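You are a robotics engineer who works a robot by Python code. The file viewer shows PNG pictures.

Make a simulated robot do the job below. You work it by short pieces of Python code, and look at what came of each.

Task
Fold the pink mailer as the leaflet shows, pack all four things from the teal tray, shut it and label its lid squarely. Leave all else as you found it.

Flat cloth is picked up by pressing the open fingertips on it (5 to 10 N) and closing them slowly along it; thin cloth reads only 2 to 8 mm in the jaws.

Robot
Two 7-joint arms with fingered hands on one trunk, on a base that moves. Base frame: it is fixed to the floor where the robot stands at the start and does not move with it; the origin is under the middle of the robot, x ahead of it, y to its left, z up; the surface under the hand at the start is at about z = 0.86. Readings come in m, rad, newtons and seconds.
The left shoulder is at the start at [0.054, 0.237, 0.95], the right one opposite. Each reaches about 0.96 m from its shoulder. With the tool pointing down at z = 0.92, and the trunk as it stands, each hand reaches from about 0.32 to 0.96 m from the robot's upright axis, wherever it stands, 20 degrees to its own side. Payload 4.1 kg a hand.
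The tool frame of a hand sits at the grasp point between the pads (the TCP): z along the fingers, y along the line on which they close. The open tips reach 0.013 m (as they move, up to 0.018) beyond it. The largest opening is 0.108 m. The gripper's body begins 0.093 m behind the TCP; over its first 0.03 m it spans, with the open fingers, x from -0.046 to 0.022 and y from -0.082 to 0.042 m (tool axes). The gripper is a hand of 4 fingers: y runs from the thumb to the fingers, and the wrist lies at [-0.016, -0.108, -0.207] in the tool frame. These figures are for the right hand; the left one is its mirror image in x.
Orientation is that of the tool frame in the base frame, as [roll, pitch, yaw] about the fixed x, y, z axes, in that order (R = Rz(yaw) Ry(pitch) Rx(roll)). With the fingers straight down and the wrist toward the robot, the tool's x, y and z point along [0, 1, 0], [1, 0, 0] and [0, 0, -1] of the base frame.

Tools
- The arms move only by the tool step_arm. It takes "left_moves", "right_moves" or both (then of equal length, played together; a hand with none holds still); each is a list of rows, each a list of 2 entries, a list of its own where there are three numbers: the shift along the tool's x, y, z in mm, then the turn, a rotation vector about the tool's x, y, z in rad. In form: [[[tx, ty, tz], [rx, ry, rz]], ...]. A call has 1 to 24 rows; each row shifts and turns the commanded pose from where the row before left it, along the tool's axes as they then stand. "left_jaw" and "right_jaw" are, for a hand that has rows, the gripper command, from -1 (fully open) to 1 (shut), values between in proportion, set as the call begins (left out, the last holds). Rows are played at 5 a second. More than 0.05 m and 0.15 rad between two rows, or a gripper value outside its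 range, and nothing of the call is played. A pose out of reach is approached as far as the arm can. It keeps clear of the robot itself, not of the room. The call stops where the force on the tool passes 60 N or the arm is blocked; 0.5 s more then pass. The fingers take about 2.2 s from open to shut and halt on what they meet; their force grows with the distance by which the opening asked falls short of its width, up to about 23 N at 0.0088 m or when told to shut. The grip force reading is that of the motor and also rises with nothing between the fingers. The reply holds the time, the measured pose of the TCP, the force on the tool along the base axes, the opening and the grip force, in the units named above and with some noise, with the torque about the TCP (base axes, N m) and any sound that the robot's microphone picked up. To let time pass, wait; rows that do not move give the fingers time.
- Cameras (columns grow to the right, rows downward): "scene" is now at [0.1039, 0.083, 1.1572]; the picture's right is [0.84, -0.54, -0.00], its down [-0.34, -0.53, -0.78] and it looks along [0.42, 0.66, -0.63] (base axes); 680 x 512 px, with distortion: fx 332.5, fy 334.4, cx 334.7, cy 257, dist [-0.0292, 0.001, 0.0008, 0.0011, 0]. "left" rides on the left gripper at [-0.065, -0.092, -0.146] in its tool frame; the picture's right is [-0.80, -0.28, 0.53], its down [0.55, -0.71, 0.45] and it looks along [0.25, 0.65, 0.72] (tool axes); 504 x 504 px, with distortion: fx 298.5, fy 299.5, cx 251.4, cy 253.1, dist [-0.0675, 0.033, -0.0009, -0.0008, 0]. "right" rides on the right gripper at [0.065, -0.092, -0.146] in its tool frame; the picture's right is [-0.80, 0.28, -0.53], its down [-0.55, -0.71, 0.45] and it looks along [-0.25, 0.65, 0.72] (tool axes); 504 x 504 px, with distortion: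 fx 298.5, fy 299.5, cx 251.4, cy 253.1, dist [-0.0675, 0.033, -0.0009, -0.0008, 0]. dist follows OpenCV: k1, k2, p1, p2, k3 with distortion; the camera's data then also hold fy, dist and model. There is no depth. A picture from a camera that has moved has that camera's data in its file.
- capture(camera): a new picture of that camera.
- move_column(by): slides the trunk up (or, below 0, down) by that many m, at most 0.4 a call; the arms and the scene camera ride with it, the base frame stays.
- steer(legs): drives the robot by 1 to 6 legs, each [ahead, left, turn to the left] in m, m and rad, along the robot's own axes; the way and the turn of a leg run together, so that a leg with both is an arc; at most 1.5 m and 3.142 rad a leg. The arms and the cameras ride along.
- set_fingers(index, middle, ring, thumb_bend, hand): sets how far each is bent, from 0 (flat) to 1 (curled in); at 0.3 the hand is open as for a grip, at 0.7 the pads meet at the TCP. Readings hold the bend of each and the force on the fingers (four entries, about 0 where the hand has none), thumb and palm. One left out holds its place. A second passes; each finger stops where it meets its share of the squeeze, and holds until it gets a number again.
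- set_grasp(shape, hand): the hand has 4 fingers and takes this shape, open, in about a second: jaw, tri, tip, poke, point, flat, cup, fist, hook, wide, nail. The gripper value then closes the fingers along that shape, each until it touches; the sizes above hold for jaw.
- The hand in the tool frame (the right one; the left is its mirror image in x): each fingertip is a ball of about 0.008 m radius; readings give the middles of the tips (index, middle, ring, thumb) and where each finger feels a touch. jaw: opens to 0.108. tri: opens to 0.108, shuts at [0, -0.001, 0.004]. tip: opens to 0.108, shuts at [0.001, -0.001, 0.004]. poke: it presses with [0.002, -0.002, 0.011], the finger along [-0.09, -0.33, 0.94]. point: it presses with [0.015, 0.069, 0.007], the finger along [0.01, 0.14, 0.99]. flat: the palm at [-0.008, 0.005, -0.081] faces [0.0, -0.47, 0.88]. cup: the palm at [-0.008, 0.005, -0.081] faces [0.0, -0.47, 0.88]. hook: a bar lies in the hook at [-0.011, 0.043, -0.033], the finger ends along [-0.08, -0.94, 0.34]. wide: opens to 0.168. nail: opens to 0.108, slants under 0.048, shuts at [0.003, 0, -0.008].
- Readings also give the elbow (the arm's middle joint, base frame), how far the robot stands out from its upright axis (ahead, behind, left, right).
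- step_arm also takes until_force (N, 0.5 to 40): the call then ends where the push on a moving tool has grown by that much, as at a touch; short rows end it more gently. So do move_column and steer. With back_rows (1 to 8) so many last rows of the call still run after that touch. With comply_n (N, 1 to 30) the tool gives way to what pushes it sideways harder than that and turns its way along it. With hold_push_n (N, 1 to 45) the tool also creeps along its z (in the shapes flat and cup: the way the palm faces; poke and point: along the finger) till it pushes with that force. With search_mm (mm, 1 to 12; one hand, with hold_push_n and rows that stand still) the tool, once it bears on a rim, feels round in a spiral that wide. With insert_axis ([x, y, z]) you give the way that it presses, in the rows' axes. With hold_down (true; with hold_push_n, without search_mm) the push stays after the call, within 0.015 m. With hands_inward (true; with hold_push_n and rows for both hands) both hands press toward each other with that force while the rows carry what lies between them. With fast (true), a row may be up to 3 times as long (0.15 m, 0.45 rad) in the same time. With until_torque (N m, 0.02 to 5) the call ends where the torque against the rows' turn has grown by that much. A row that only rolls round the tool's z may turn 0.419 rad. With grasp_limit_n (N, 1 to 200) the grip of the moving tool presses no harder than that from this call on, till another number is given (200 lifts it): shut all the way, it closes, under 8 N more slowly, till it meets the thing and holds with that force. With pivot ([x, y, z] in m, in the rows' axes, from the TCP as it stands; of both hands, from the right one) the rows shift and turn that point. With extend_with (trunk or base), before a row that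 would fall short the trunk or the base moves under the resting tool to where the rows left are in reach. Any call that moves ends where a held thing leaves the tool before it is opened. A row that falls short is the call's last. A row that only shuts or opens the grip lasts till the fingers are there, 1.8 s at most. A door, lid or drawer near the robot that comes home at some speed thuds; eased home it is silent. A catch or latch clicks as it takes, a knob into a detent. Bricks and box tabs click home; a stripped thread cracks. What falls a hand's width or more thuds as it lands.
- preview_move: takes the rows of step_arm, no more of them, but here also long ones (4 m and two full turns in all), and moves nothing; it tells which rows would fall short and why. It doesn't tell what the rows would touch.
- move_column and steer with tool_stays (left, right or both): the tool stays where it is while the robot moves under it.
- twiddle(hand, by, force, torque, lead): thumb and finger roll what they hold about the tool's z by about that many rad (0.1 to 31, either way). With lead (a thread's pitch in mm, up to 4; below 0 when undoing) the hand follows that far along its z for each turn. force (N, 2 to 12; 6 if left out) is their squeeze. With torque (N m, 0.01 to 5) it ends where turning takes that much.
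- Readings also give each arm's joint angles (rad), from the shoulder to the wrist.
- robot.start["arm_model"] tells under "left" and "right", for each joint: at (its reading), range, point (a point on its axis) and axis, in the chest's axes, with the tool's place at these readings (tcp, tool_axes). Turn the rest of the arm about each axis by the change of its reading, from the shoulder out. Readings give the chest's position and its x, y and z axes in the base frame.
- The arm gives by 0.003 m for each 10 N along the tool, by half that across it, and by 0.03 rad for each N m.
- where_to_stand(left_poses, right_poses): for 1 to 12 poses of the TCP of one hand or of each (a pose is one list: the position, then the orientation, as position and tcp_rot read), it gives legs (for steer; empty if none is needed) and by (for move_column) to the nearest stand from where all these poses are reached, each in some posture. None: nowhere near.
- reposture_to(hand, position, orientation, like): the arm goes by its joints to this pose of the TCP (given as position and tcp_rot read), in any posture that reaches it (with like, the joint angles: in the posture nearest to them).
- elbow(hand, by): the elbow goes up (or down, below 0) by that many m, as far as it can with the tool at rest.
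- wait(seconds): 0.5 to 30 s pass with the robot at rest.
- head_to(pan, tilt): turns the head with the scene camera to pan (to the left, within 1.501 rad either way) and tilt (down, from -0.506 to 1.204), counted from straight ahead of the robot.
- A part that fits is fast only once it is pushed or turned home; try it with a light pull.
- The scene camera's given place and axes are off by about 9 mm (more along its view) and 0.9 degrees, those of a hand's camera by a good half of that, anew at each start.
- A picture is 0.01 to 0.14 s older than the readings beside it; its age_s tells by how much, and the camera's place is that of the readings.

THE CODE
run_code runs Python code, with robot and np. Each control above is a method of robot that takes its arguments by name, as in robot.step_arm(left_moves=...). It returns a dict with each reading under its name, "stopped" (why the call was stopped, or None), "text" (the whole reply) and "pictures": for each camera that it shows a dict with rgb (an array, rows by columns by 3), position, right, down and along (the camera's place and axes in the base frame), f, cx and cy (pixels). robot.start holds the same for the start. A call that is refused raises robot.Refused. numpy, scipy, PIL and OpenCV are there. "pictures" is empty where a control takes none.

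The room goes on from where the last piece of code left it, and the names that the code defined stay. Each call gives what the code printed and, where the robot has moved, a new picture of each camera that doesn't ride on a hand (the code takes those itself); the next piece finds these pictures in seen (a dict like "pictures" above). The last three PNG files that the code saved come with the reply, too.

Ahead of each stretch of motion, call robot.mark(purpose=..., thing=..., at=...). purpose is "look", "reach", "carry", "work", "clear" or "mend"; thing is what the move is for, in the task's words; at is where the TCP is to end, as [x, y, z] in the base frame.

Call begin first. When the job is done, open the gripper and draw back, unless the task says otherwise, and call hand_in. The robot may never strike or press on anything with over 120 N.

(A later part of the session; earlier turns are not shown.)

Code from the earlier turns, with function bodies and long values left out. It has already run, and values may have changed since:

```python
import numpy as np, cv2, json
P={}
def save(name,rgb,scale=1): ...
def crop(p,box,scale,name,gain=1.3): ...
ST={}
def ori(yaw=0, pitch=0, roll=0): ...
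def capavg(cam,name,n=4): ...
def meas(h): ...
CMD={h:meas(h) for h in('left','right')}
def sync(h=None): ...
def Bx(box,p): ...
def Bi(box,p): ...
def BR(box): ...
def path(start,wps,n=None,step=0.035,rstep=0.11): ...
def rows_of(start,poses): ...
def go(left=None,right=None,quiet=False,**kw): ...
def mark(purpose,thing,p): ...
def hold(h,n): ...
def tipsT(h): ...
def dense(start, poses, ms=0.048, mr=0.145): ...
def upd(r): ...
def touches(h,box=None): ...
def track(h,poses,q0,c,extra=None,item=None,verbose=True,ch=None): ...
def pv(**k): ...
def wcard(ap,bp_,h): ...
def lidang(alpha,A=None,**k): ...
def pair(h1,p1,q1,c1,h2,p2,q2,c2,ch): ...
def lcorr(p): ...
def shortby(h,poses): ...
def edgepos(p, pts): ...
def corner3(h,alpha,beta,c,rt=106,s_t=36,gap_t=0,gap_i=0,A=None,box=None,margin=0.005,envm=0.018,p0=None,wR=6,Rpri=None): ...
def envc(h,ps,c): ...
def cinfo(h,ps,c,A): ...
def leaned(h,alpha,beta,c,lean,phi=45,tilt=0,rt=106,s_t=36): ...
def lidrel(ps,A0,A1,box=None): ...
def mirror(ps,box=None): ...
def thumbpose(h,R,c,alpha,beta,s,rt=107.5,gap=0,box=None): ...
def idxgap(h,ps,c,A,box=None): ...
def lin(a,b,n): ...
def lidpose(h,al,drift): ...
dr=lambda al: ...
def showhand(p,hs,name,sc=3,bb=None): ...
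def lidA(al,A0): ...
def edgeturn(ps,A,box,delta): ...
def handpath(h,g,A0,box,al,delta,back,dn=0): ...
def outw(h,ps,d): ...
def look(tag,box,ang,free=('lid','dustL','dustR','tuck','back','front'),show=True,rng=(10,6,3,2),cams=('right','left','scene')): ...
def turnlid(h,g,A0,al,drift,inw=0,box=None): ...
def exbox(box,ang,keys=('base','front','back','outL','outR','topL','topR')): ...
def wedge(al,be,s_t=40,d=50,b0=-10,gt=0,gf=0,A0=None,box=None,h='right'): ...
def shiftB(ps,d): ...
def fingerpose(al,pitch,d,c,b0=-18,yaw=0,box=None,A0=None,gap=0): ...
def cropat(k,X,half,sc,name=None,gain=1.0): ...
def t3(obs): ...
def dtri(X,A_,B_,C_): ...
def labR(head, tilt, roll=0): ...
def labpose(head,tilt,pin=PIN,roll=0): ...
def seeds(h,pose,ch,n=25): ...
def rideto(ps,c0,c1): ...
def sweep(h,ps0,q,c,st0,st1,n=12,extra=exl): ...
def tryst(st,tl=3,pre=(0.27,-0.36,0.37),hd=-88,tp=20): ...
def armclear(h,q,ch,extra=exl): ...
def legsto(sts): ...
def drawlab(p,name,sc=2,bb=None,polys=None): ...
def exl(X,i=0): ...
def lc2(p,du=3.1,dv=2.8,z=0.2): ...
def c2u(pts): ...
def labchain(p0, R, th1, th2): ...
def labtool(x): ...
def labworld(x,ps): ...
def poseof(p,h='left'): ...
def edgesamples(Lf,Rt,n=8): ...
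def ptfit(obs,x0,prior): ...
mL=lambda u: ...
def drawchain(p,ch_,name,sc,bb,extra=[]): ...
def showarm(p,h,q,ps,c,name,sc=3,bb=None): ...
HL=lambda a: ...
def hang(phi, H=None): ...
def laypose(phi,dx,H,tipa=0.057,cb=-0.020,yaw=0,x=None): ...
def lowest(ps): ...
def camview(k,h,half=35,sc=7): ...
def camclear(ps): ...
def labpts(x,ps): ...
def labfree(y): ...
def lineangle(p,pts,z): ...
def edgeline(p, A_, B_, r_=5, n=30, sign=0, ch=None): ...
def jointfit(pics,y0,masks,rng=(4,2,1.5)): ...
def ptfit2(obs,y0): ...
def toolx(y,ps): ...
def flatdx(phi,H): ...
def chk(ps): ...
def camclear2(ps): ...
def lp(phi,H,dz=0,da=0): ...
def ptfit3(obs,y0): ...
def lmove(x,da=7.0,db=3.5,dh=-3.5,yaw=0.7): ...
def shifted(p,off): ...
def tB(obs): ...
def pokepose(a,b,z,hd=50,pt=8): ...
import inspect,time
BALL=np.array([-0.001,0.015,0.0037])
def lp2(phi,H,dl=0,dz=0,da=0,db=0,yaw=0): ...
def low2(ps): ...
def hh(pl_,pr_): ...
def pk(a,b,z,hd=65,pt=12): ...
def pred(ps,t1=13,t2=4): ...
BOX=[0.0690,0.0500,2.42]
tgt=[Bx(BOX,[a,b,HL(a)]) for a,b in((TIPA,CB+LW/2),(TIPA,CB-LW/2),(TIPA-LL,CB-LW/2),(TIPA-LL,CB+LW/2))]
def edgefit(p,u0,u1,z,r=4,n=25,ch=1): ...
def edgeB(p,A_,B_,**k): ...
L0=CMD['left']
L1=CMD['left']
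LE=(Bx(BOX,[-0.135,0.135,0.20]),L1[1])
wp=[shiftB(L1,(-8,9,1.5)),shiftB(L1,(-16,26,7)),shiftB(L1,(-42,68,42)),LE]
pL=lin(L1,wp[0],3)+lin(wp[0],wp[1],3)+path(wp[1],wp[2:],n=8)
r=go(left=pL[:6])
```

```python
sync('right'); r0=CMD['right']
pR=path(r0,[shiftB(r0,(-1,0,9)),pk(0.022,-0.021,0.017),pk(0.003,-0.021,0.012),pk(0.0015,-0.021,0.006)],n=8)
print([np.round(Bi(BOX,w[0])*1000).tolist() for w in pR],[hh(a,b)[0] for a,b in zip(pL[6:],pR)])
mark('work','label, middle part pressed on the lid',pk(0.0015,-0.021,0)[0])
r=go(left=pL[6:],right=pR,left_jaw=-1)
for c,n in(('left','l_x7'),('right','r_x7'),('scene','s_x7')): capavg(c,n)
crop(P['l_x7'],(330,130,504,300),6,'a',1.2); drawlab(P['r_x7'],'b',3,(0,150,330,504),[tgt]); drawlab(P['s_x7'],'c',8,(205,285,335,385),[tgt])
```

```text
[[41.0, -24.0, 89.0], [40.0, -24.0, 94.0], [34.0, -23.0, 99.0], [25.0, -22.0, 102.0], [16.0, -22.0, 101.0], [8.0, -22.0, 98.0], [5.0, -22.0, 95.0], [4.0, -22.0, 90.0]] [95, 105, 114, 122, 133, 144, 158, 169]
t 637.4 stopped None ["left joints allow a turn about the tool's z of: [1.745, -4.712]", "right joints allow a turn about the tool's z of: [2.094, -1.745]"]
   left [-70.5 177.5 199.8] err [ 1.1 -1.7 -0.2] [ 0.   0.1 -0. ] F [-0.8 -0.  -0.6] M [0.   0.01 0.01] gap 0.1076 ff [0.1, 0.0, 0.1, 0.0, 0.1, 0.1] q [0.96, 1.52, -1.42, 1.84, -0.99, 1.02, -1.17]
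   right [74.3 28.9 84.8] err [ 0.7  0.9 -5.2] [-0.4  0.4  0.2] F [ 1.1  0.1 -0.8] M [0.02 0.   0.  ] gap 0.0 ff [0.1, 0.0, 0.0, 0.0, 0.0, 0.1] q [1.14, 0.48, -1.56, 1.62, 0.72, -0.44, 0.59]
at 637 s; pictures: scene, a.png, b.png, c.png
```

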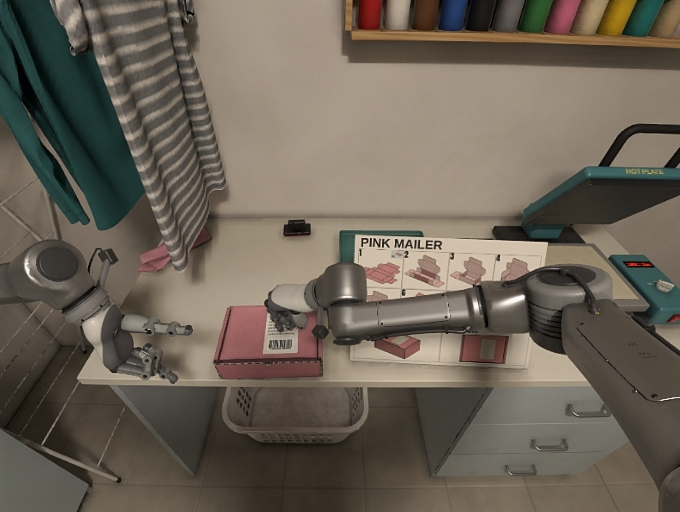

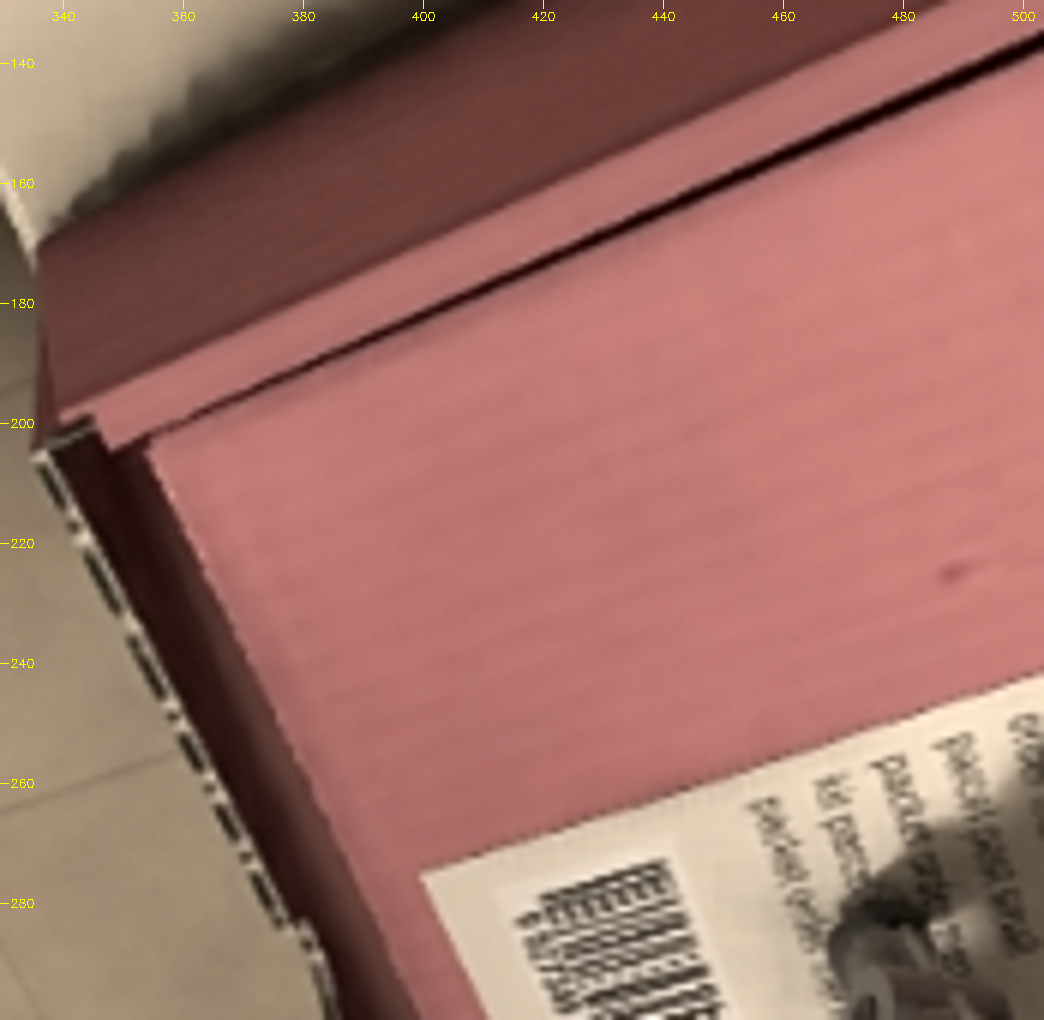

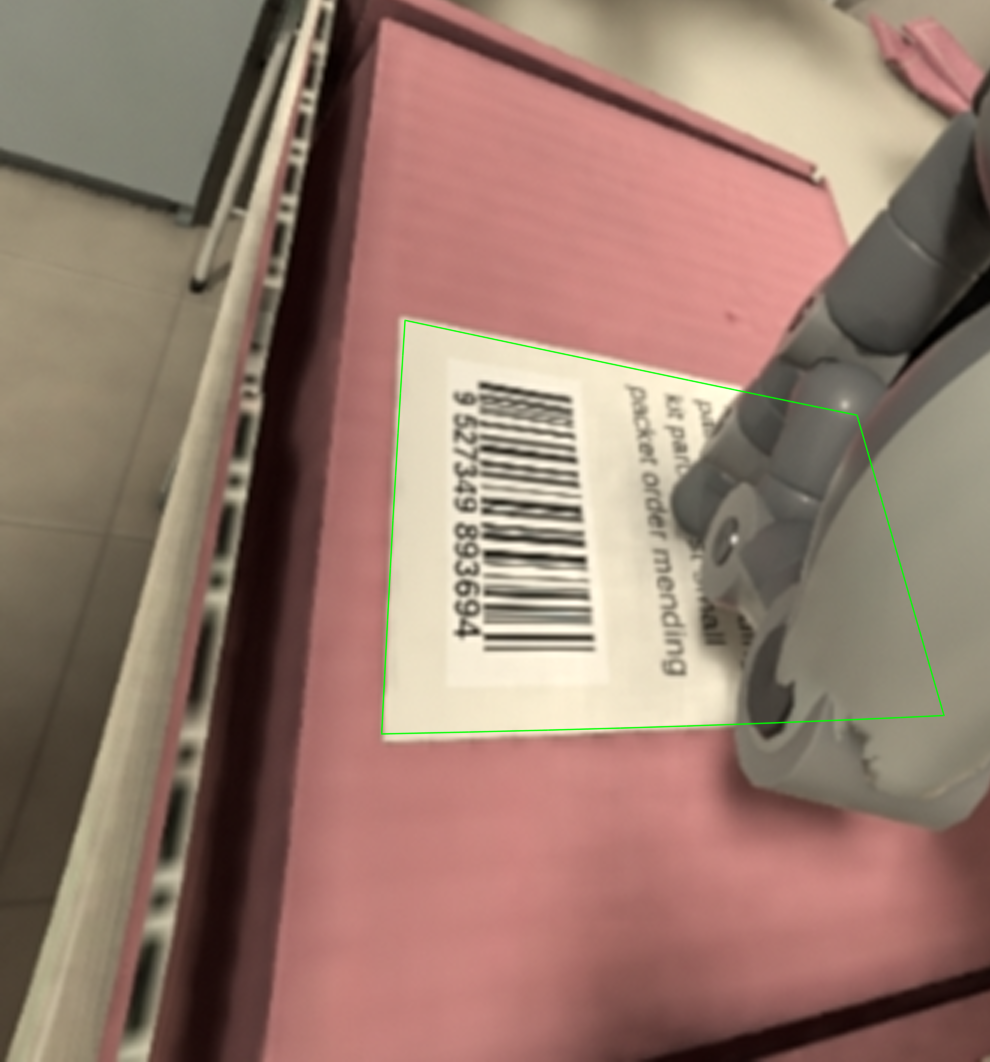

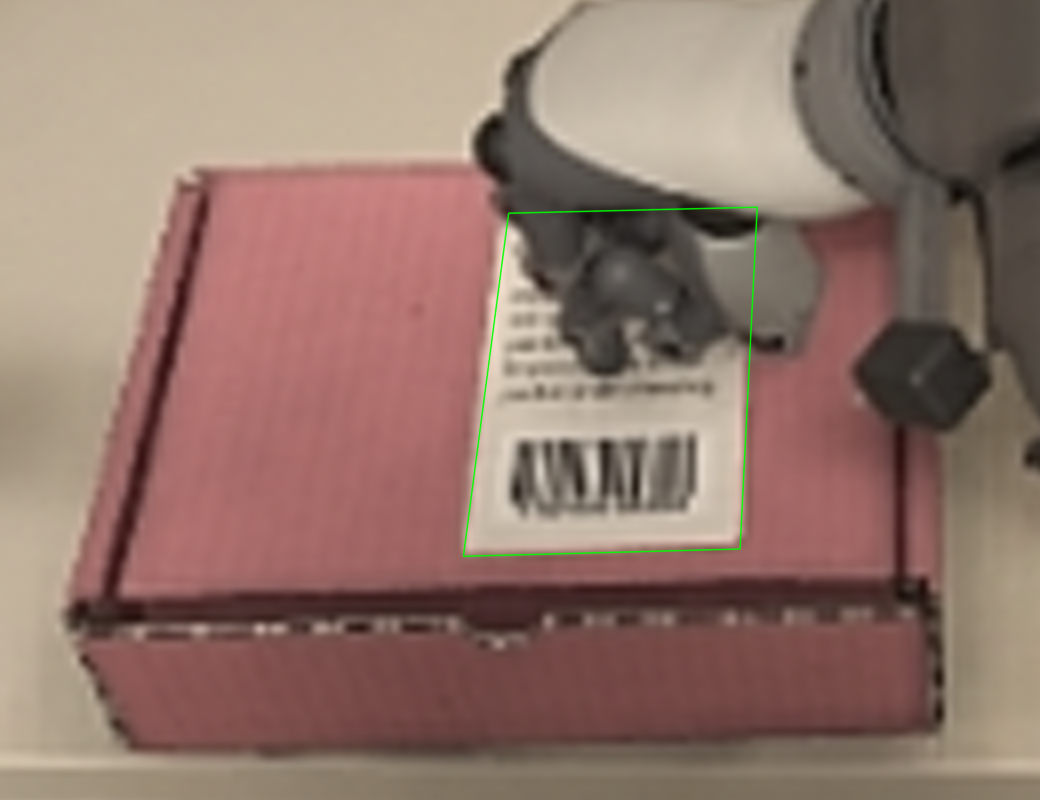

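```python
sync('right')
def dab(F=10,n=5):
    r=go(right=hold('right',n),hold_push_n=F,quiet=True); f=r['right_finger forces'][0]; X=Bi(BOX,tipsT('right')[0])
    print('t',r['time'],r['stopped'],'F',r['right_force'],'finger',f,'ball',np.round(X*1000,1),'lid gives %.1f'%((HL(X[0])+0.0094-X[2])*1000),r.get('heard'),[l for l in r['text'].split('\n') if 'push' in l or 'crep' in l])
    p,R=CMD['right']; CMD['right']=(p-np.array([0,0,0.00048*f]),R); return r
r=dab()
for c,n in(('left','l_x8'),('right','r_x8'),('scene','s_x8')): capavg(c,n)
crop(P['l_x8'],(330,160,504,340),6,'a',1.2); drawlab(P['r_x8'],'b',3,(0,150,330,504),[tgt])
```

```text
t 638.7 None F [-0.7, -0.2, 10.8] finger 10.1 ball [  0.9 -21.3  80.7] lid gives 1.1 None []
at 639 s; pictures: scene, a.png, b.png
```

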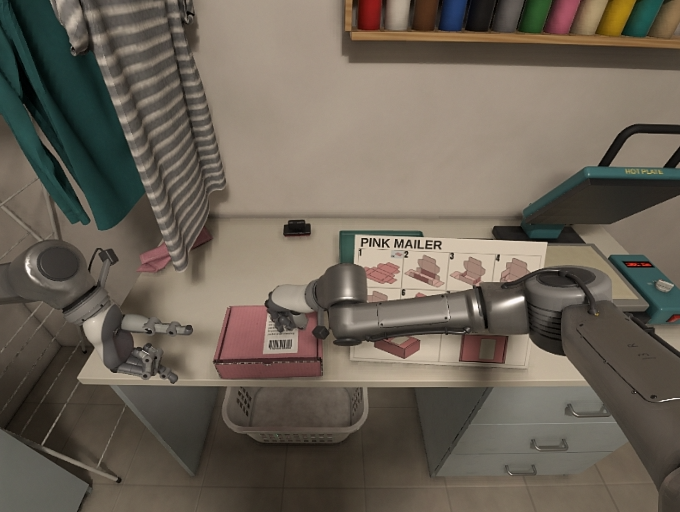

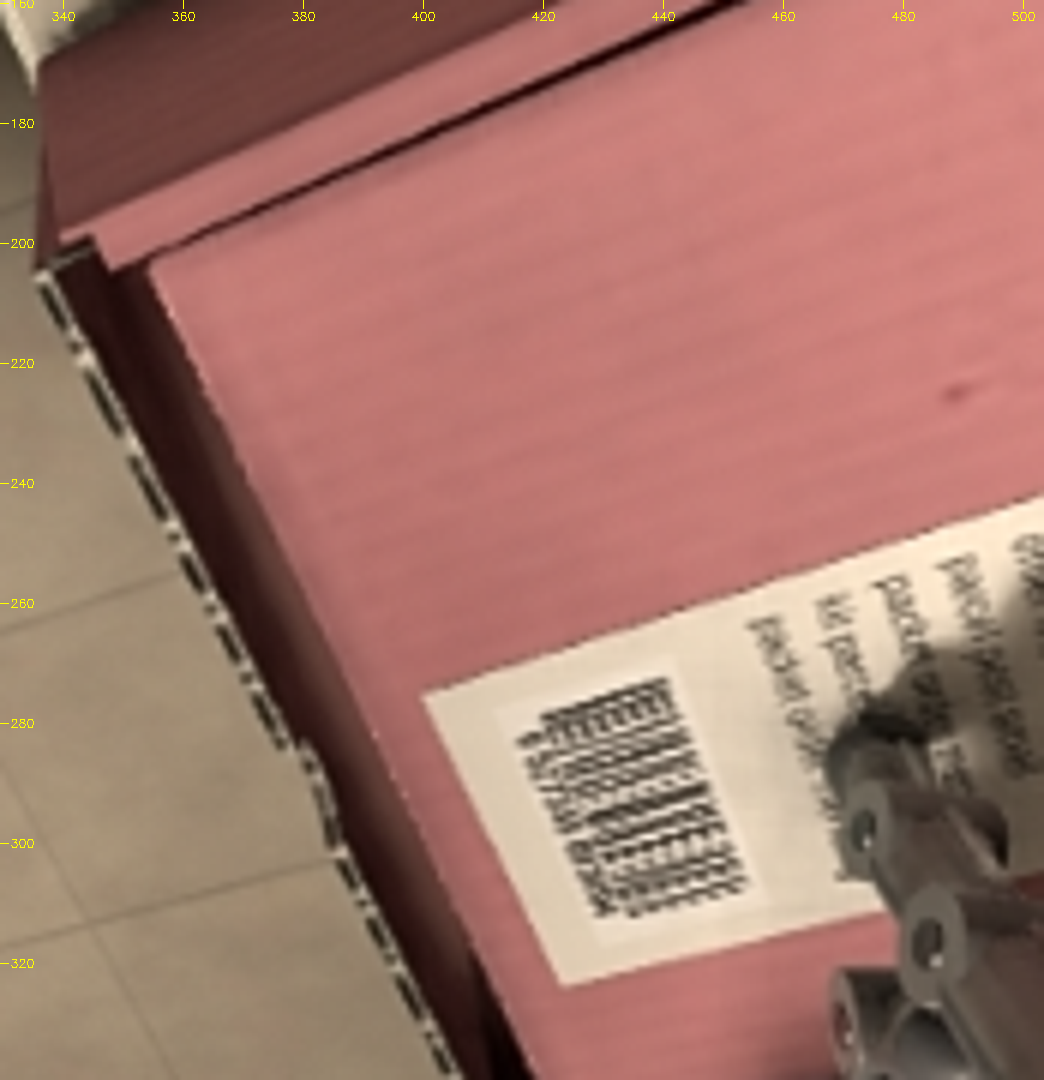

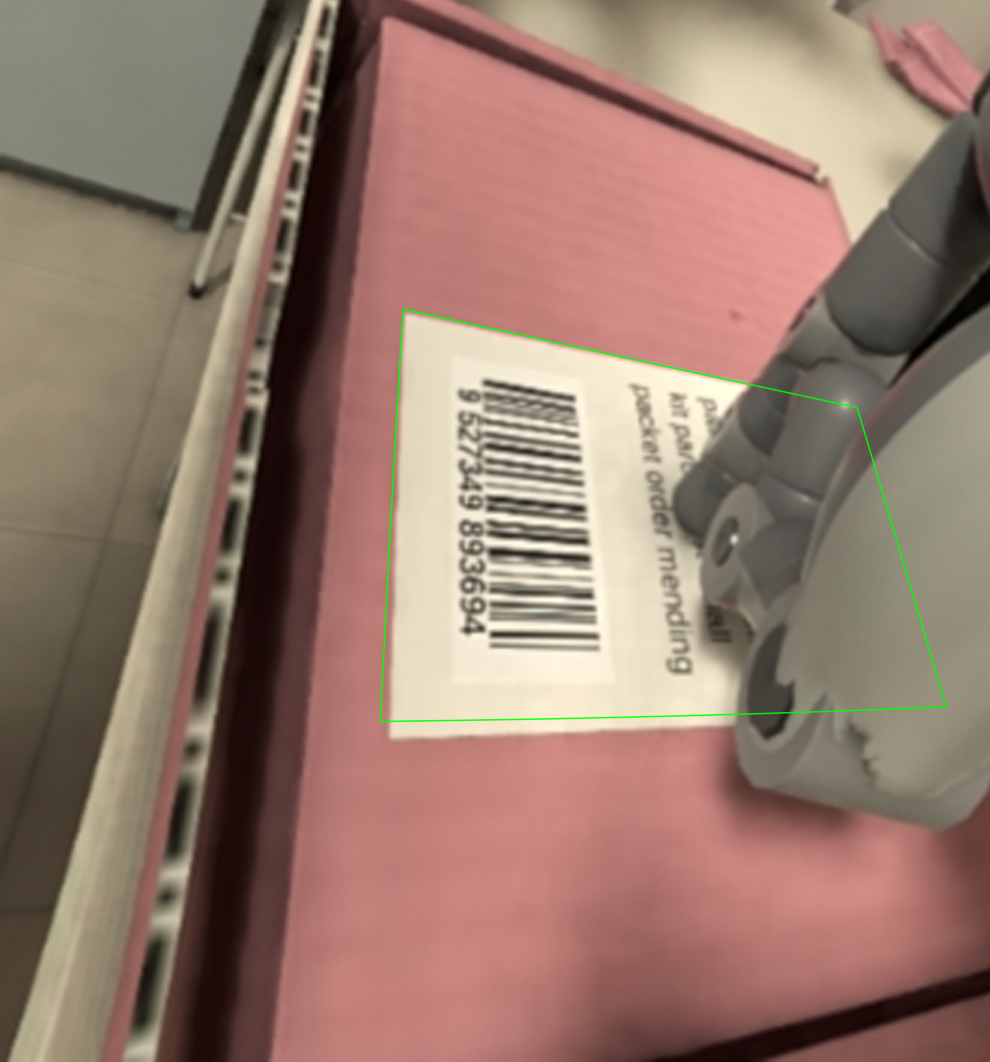

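```python
def hop(c0,c1,dep=-0.0068):
    c0,c1=np.array(c0)/1000,np.array(c1)/1000; f=lambda u,z:pk(*(c0+(c1-c0)*u+np.array([0.0008,-0.0055])),z)
    return [f(0,0.003),f(0.3,0.010),f(0.85,0.009),f(1,0.002),f(1,-0.004),f(1,dep),f(1,dep)]
spots=[(0.3,-16),(1.5,-47),(46,-47),(46,5),(1.5,5),(-47,7),(-38,-21),(-45,-47)]
H_=[hop(a,b) for a,b in zip(spots[:-1],spots[1:])]
allp=sum(H_,[]); Q=track('right',allp,np.array(ST['right_joint angles']),1.0)
print(min(hh(meas('left'),p)[0] for p in allp), np.round(Bi(BOX,CMD['right'][0])*1000,1),np.round(Bi(BOX,allp[0][0])*1000,1))
print(max(np.linalg.norm(a[0]) for a in rows_of(CMD['right'],allp)))
```

```text
n 49 margin 0.71@44 q [ 0.96  0.55 -1.43  1.78  0.63 -0.56  0.52] elbow [-0.14 -0.46  0.31] 
     leaflet 30@12 wrist
122 [  3.3 -21.6  78.8] [  3.3 -22.7  86.9]
28.617399846946263
at 639 s; pictures: none, as the robot has not moved
```

```python
mark('work','label, edges and corners pressed down',H_[2][-1][0])
r=go(right=H_[0]+H_[1]+H_[2]); print(r.get('heard'),np.round(Bi(BOX,tipsT('right')[0])*1000,1),touches('right'))
for c,n in(('left','l_x9'),('right','r_x9'),('scene','s_x9')): capavg(c,n)
crop(P['l_x9'],(330,160,504,340),6,'a',1.2); drawlab(P['r_x9'],'b',3,(0,150,330,504),[tgt])
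```

```text
t 643.4 stopped None ["right joints allow a turn about the tool's z of: [2.094, 0.0]"]
   right [119.4  49.1  85.8] err [ 1.4 -1.3  6.6] [-0.2 -0.2 -0.1] F [-0.   0.2  9.6] M [0.05 0.04 0.  ] gap 0.0 ff [10.1, 0.1, 0.0, 0.0, 0.0, 0.1] q [1.23, 0.39, -1.61, 1.43, 0.91, -0.34, 0.48]
None [48.  -2.7 82.9] [[46.7, 3.7, 75.8], None, None, None]
at 643 s; pictures: scene, a.png, b.png
```

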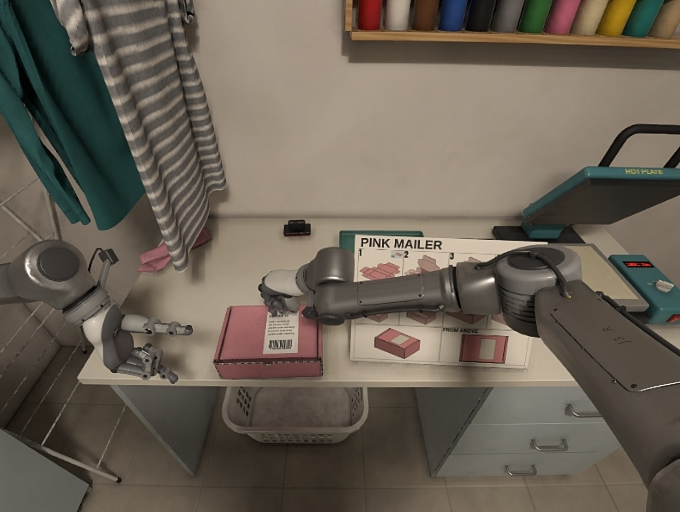

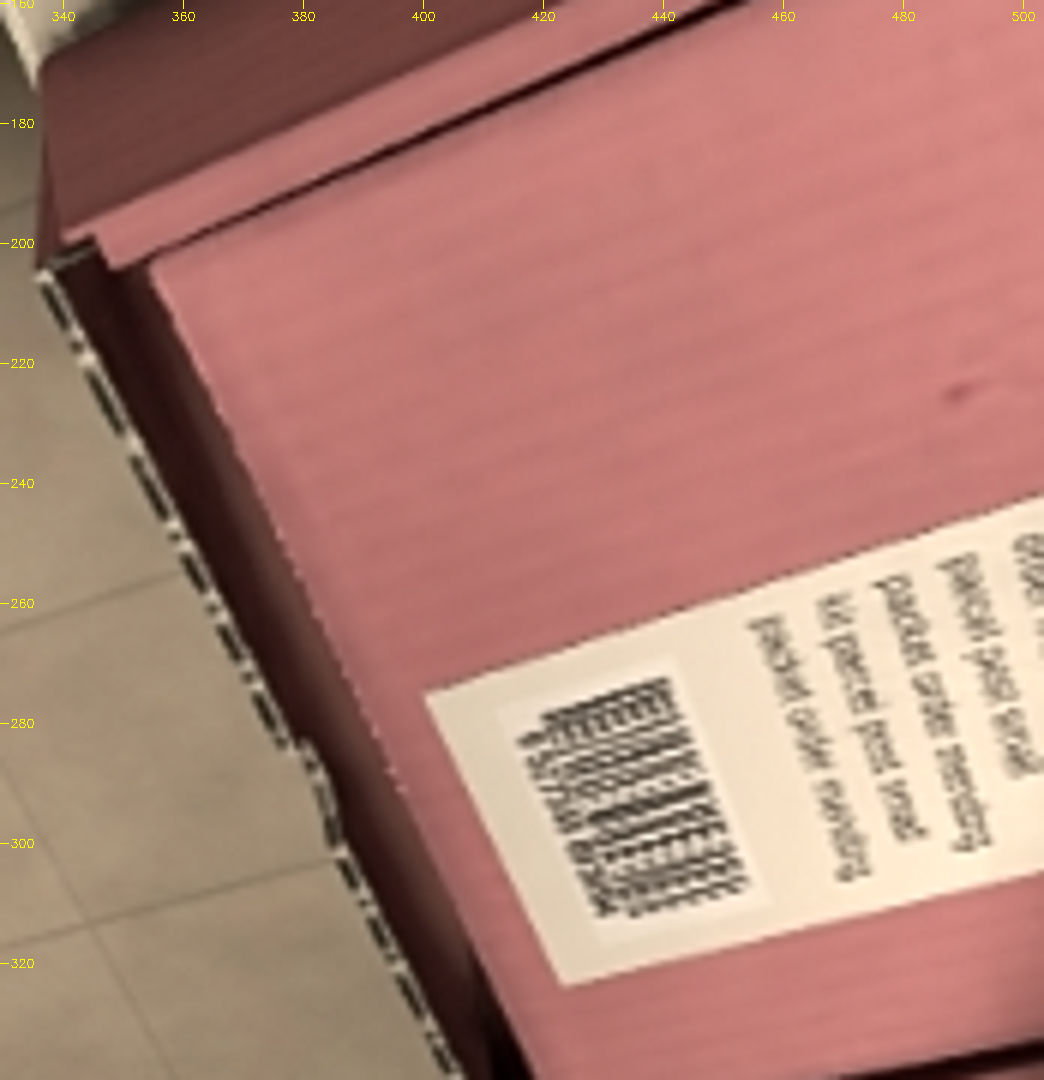

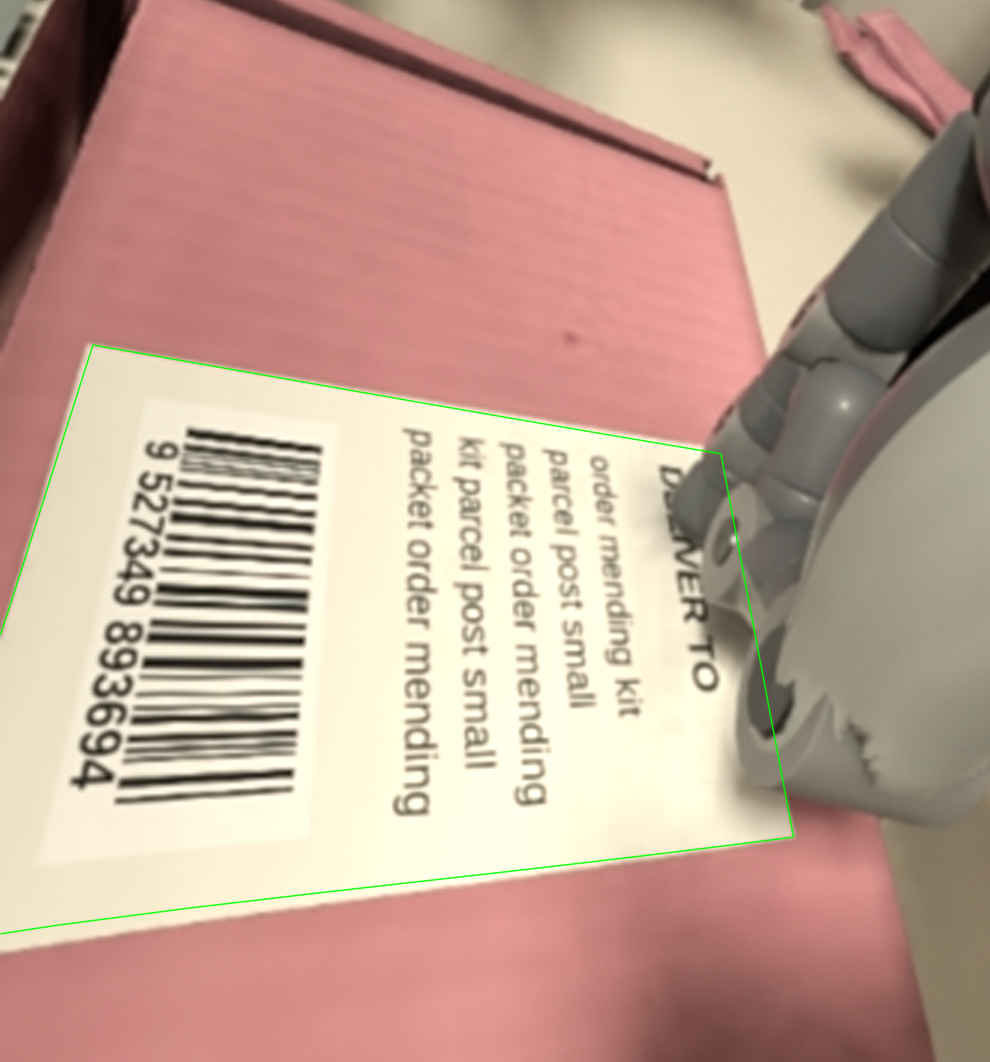

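```python
mark('work','label, edges and corners pressed down',H_[6][-1][0])
r=go(right=H_[3]+H_[4]+[H_[4][-1]]); print(r.get('heard'),np.round(Bi(BOX,tipsT('right')[0])*1000,1),touches('right'))
capavg('left','l_x10')
if not r['stopped'] and r['right_finger forces'][0]>6:
    r=go(right=H_[5]+[H_[5][-1]]+H_[6]+[H_[6][-1]]); print(r.get('heard'),np.round(Bi(BOX,tipsT('right')[0])*1000,1),touches('right'))
for c,n in(('left','l_x11'),('right','r_x11'),('scene','s_x11')): capavg(c,n)
save('a',np.hstack([crop(P[k],(330,160,504,340),4,None,1.2) for k in('l_x10','l_x11')])); save('b',np.clip(P['r_x11']['rgb']*1.1,0,255),2)
```

```text
t 646.7 stopped None ["right joints allow a turn about the tool's z of: [1.92, -3.316]"]
   right [26.5 49.3 81.4] err [1.4 0.9 6.3] [ 0.  -0.4 -0.1] F [ 2.3 -1.  16.7] M [ 0.11  0.02 -0.02] gap 0.0 ff [16.3, 0.1, 0.1, 0.1, 0.0, 0.0] q [1.04, 0.44, -1.5, 1.72, 0.54, -0.57, 0.67]
None [-45.    3.1  78.9] [[-45.4, 7.8, 70.4], None, None, None]
t 650.3 stopped None ["right joints allow a turn about the tool's z of: [2.094, -3.491]"]
   right [30.6 -4.7 80.8] err [1.3 0.7 5.7] [-0.1 -0.3 -0.1] F [-1.5 -0.  14.8] M [0.09 0.05 0.01] gap 0.0 ff [15.0, 0.0, 0.0, 0.0, 0.1, 0.0] q [1.03, 0.57, -1.52, 1.8, 0.56, -0.51, 0.65]
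None [-41.7 -51.4  77.5] [[-42.5, -44.7, 71.0], None, None, None]
at 650 s; pictures: scene, a.png, b.png
```

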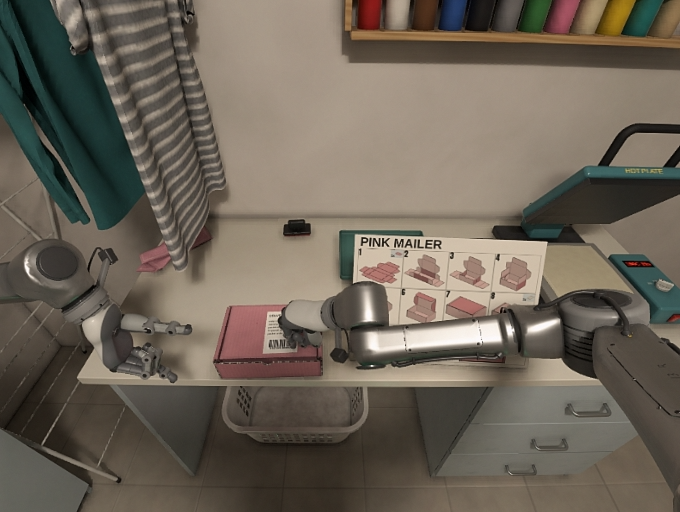

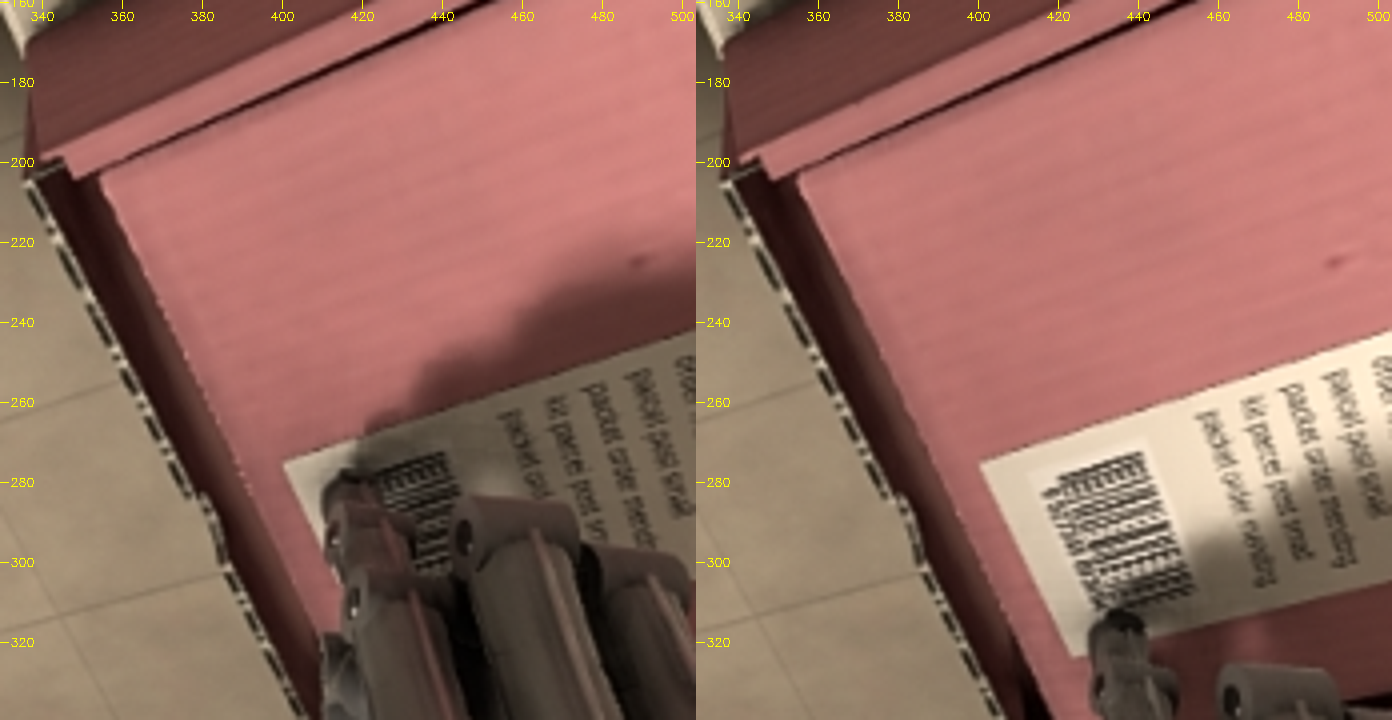

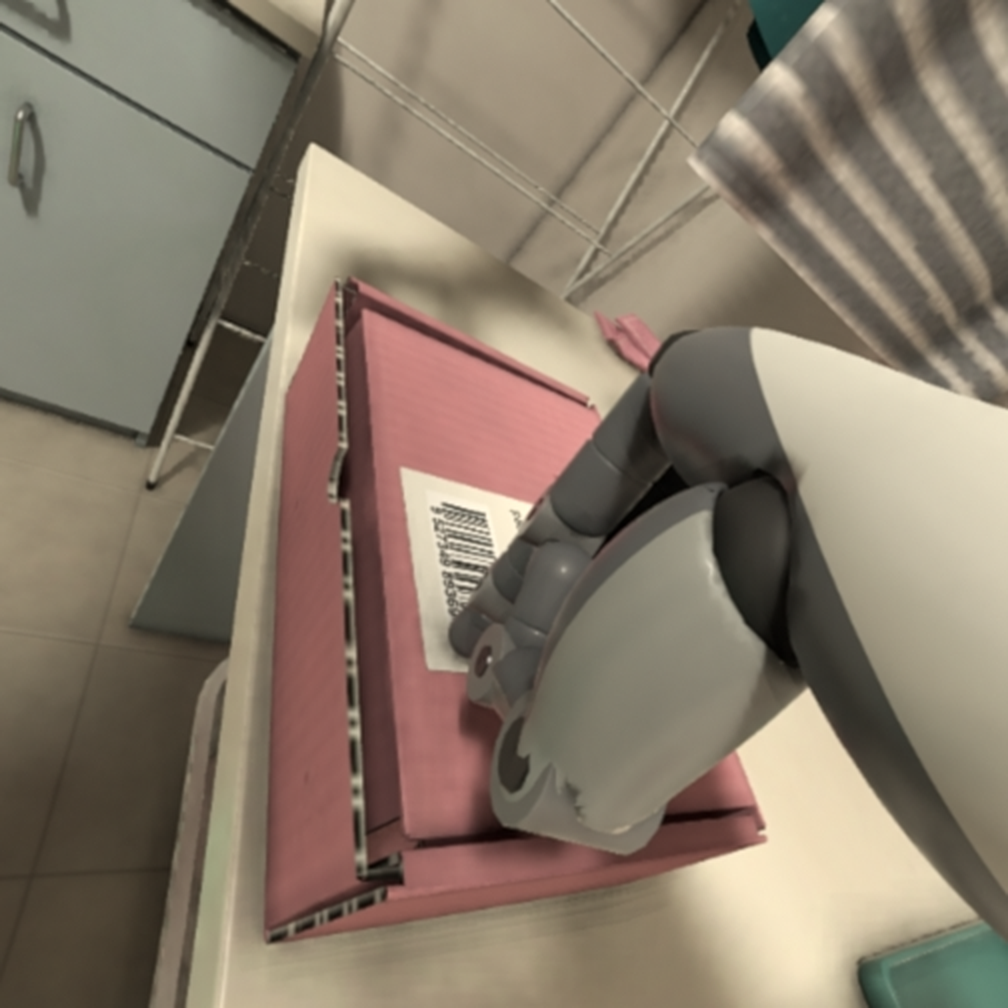

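```python
r0=CMD['right']; RE=(np.array([-0.13,-0.13,0.26]),BR(BOX)@ori(50,15))
pR=dense(r0,path(r0,[shiftB(r0,(0,0,22)),shiftB(r0,(-22,-18,85)),RE],n=13))
sync('left'); l0=CMD['left']; LE2=(l0[0]+np.array([-0.075,0.025,0.05]),l0[1]); pL=path(l0,[LE2],n=len(pR))
print([np.round(Bi(BOX,w[0])*1000).tolist() for w in pR])
track('right',pR,np.array(ST['right_joint angles']),0.0); track('left',pL,np.array(ST['left_joint angles']),0.0); print(min(hh(a,b)[0] for a,b in zip(pL,pR)))
pv(left=pL,right=pR)
```

```text
[[-42.0, -54.0, 89.0], [-43.0, -54.0, 107.0], [-48.0, -59.0, 128.0], [-58.0, -67.0, 150.0], [-70.0, -76.0, 169.0], [-83.0, -86.0, 187.0], [-99.0, -98.0, 204.0], [-118.0, -111.0, 220.0], [-137.0, -124.0, 234.0], [-157.0, -138.0, 244.0], [-176.0, -151.0, 252.0], [-193.0, -162.0, 257.0], [-206.0, -171.0, 260.0]]
  n 13 margin -0.14@12 q [ 0.99  1.05 -1.44  2.51  0.24 -1.05  1.16] elbow [-0.2  -0.61  0.41] 
     
  n 13 margin 0.46@12 q [ 0.88  1.78 -1.36  2.06 -0.94  1.02 -1.22] elbow [-0.38  0.51  0.57] 
     
172
right hand would fall short: row 13 (row 13: joint 3, 4 at its end (1 is at the shoulder); short by 0.004 m and 0.0 rad; another posture of the arm reaches the last pose; with extend_with the robot looks for a place from which the rows are in reach)
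at 650 s; pictures: scene
```

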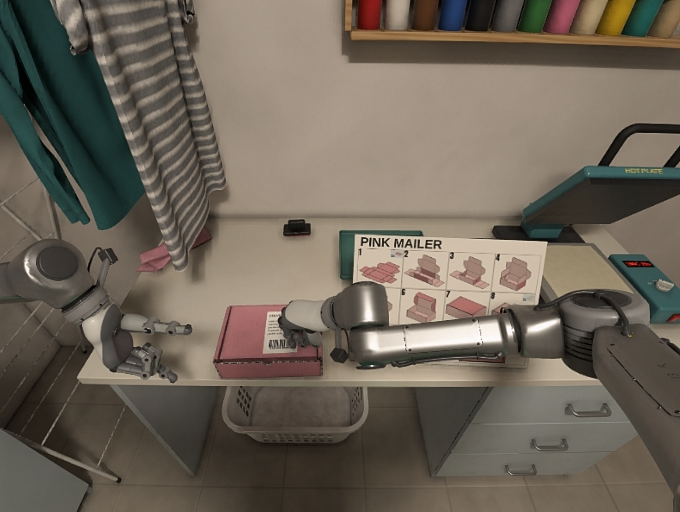

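```python
RE=(np.array([-0.045,-0.125,0.25]),BR(BOX)@ori(62,8))
pR=dense(r0,path(r0,[shiftB(r0,(0,0,22)),shiftB(r0,(-14,-22,85)),RE],n=11)); pL=path(l0,[LE2],n=len(pR))
print([np.round(Bi(BOX,w[0])*1000).tolist() for w in pR])
track('right',pR,np.array(ST['right_joint angles']),0.0); print(min(hh(a,b)[0] for a,b in zip(pL,pR)))
ok=pv(left=pL,right=pR)
if ok:
    mark('clear','labelled mailer',RE[0])
    r=go(left=pL,right=pR,right_jaw=-1); print(r['right_shape'],r['right_finger_gap'],r['right_bend'],r.get('heard'))
    for c,n in(('left','l_x12'),('right','r_x12'),('scene','s_x12')): capavg(c,n)
    save('a',np.clip(P['r_x12']['rgb']*1.1,0,255),2); save('b',np.clip(P['l_x12']['rgb']*1.15,0,255),2); drawlab(P['s_x12'],'c',8,(205,285,335,385),[tgt])
```

```text
[[-42.0, -54.0, 89.0], [-42.0, -54.0, 107.0], [-46.0, -60.0, 128.0], [-53.0, -71.0, 151.0], [-60.0, -82.0, 171.0], [-69.0, -96.0, 190.0], [-80.0, -111.0, 208.0], [-91.0, -128.0, 223.0], [-103.0, -144.0, 235.0], [-113.0, -159.0, 244.0], [-121.0, -170.0, 250.0]]
  n 11 margin 0.12@10 q [ 1.23  1.03 -1.45  2.39  0.78 -0.73  0.77] elbow [-0.16 -0.59  0.48] 
     
173
every row is in reach
t 652.9 stopped None ["left joints allow a turn about the tool's z of: [0.873, -4.538]", "right joints allow a turn about the tool's z of: [1.92, -0.349]"]
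   left [-148.4  205.1  249.6] err [-0.   2.1 -0.5] [ 0.1  0.1 -0. ] F [-0.1  0.4  0. ] M [ 0.   -0.02  0.02] gap 0.1076 ff [0.0, 0.0, 0.1, 0.1, 0.1, 0.1] q [0.9, 1.78, -1.39, 2.06, -0.94, 1.02, -1.23]
   right [ -46.8 -124.4  249.1] err [-1.8  0.6 -0.9] [-0.1 -0.2 -0.2] F [-0.3 -0.6 -0.9] M [ 0.   -0.02  0.  ] gap 0.0 ff [0.1, 0.0, 0.1, 0.0, 0.0, 0.0] q [1.23, 1.04, -1.46, 2.4, 0.75, -0.73, 0.79]
poke 0.0 [0.71, 0.93, 0.95, 1.0] None
at 653 s; pictures: scene, a.png, b.png, c.png
```

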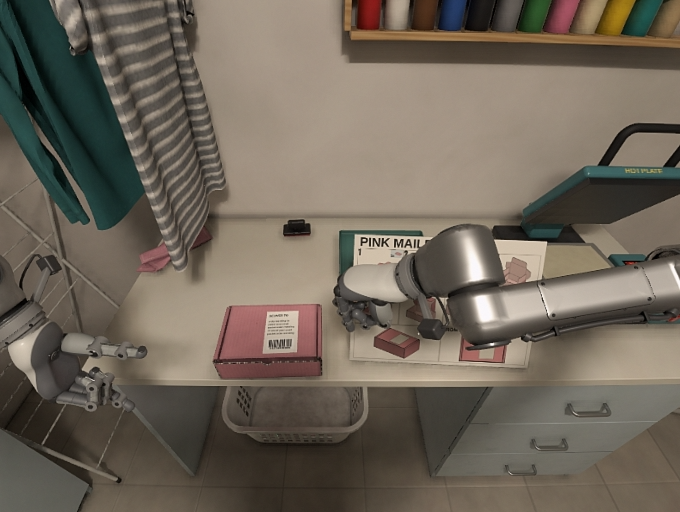

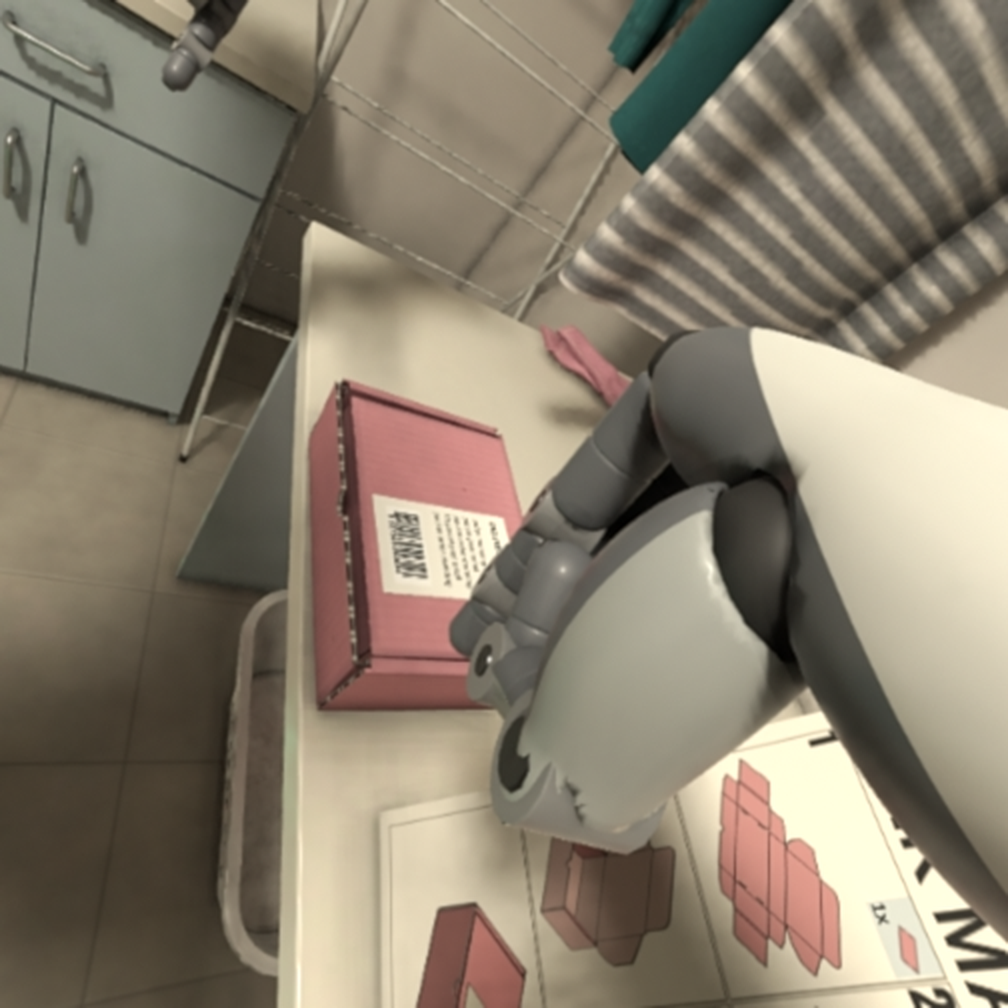

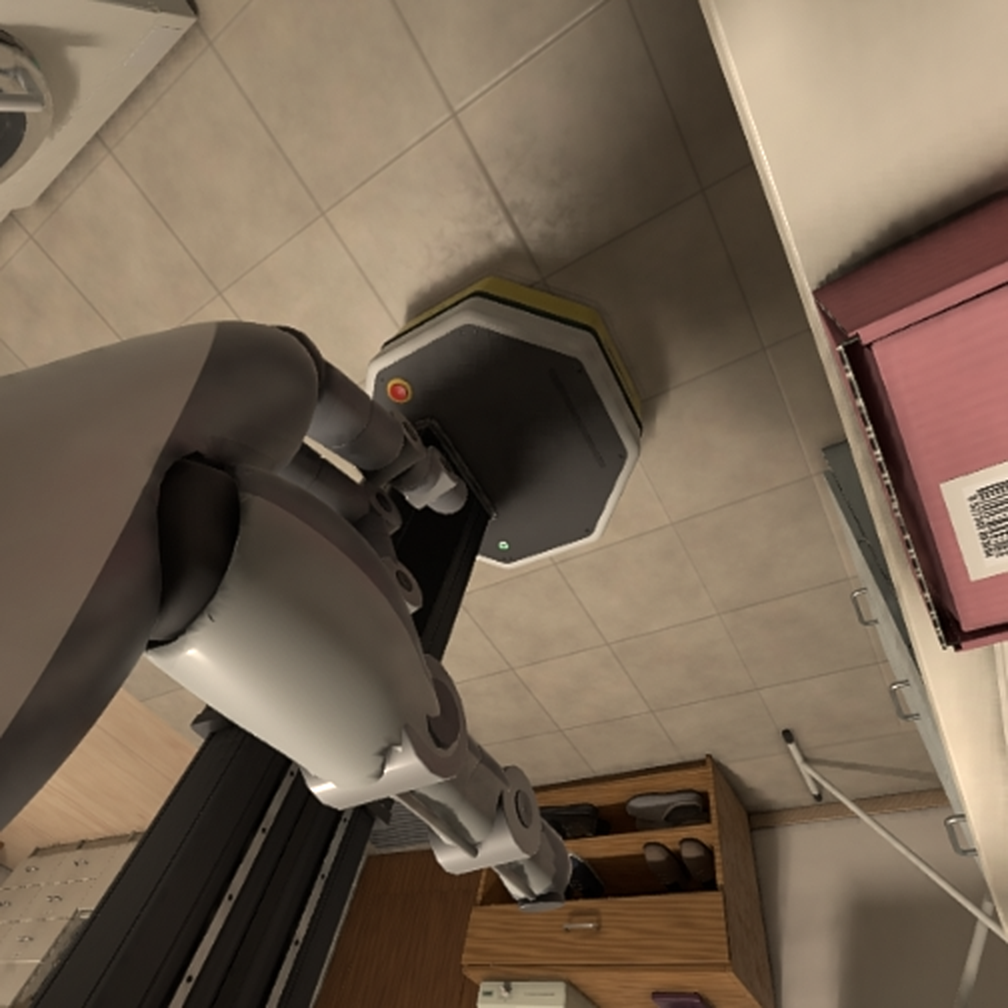

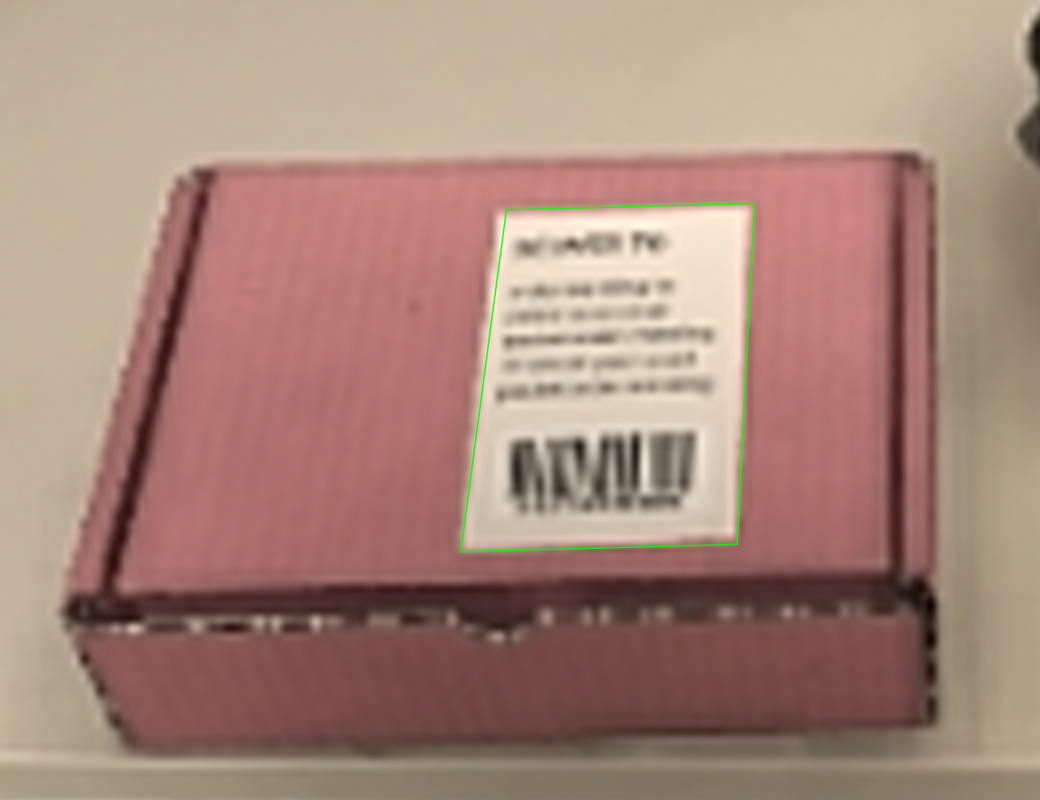

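```python
mark('clear','right hand opened, clear of the mailer',RE[0])
r=upd(robot.set_grasp(shape='jaw',hand='right')); print(r['time'],r['stopped'],r['right_finger_gap'],r['left_finger_gap'],r['right_force'],r.get('heard'))
for c,n in(('right','r_x13'),('scene','s_x13')): capavg(c,n)
for nm,p,rr in(('s',P['s_x13'],2.2),('r',P['r_x13'],3)):
    print(nm,'label front',edgeB(p,(-56.5,-54),(-56.5,12),r=rr),'right',edgeB(p,(-52,-59),(10 if nm=='r' else 55,-59),r=rr),'left',edgeB(p,(-52,17),(40 if nm=='r' else 55,17),r=rr),'lid front',edgeB(p,(-67,-90),(-67,90),r=rr,ch=0))
save('a',np.clip(P['s_x13']['rgb']*1.1,0,255),2); save('b',np.clip(P['r_x13']['rgb']*1.1,0,255),2); save('c',np.clip(robot.start['pictures']['scene']['rgb']*1.1,0,255),2)
```

```text
653.8 None 0.1023 0.1076 [0.3, 0.4, -0.3] None
s label front ([-55.5, -20.9], np.float64(0.97), 0.23) right ([-0.1, -58.0], np.float64(1.03), 0.24) left ([0.1, 18.5], np.float64(1.54), 0.23) lid front ([-65.9, 0.2], np.float64(0.08), 0.31)
r label front ([-56.6, -21.9], np.float64(0.99), 0.15) right ([-21.9, -59.4], np.float64(2.03), 0.14) left ([-7.3, 17.7], np.float64(2.35), 0.16) lid front ([-67.4, -6.8], np.float64(0.01), 0.19)
at 654 s; pictures: scene, a.png, b.png, c.png
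```

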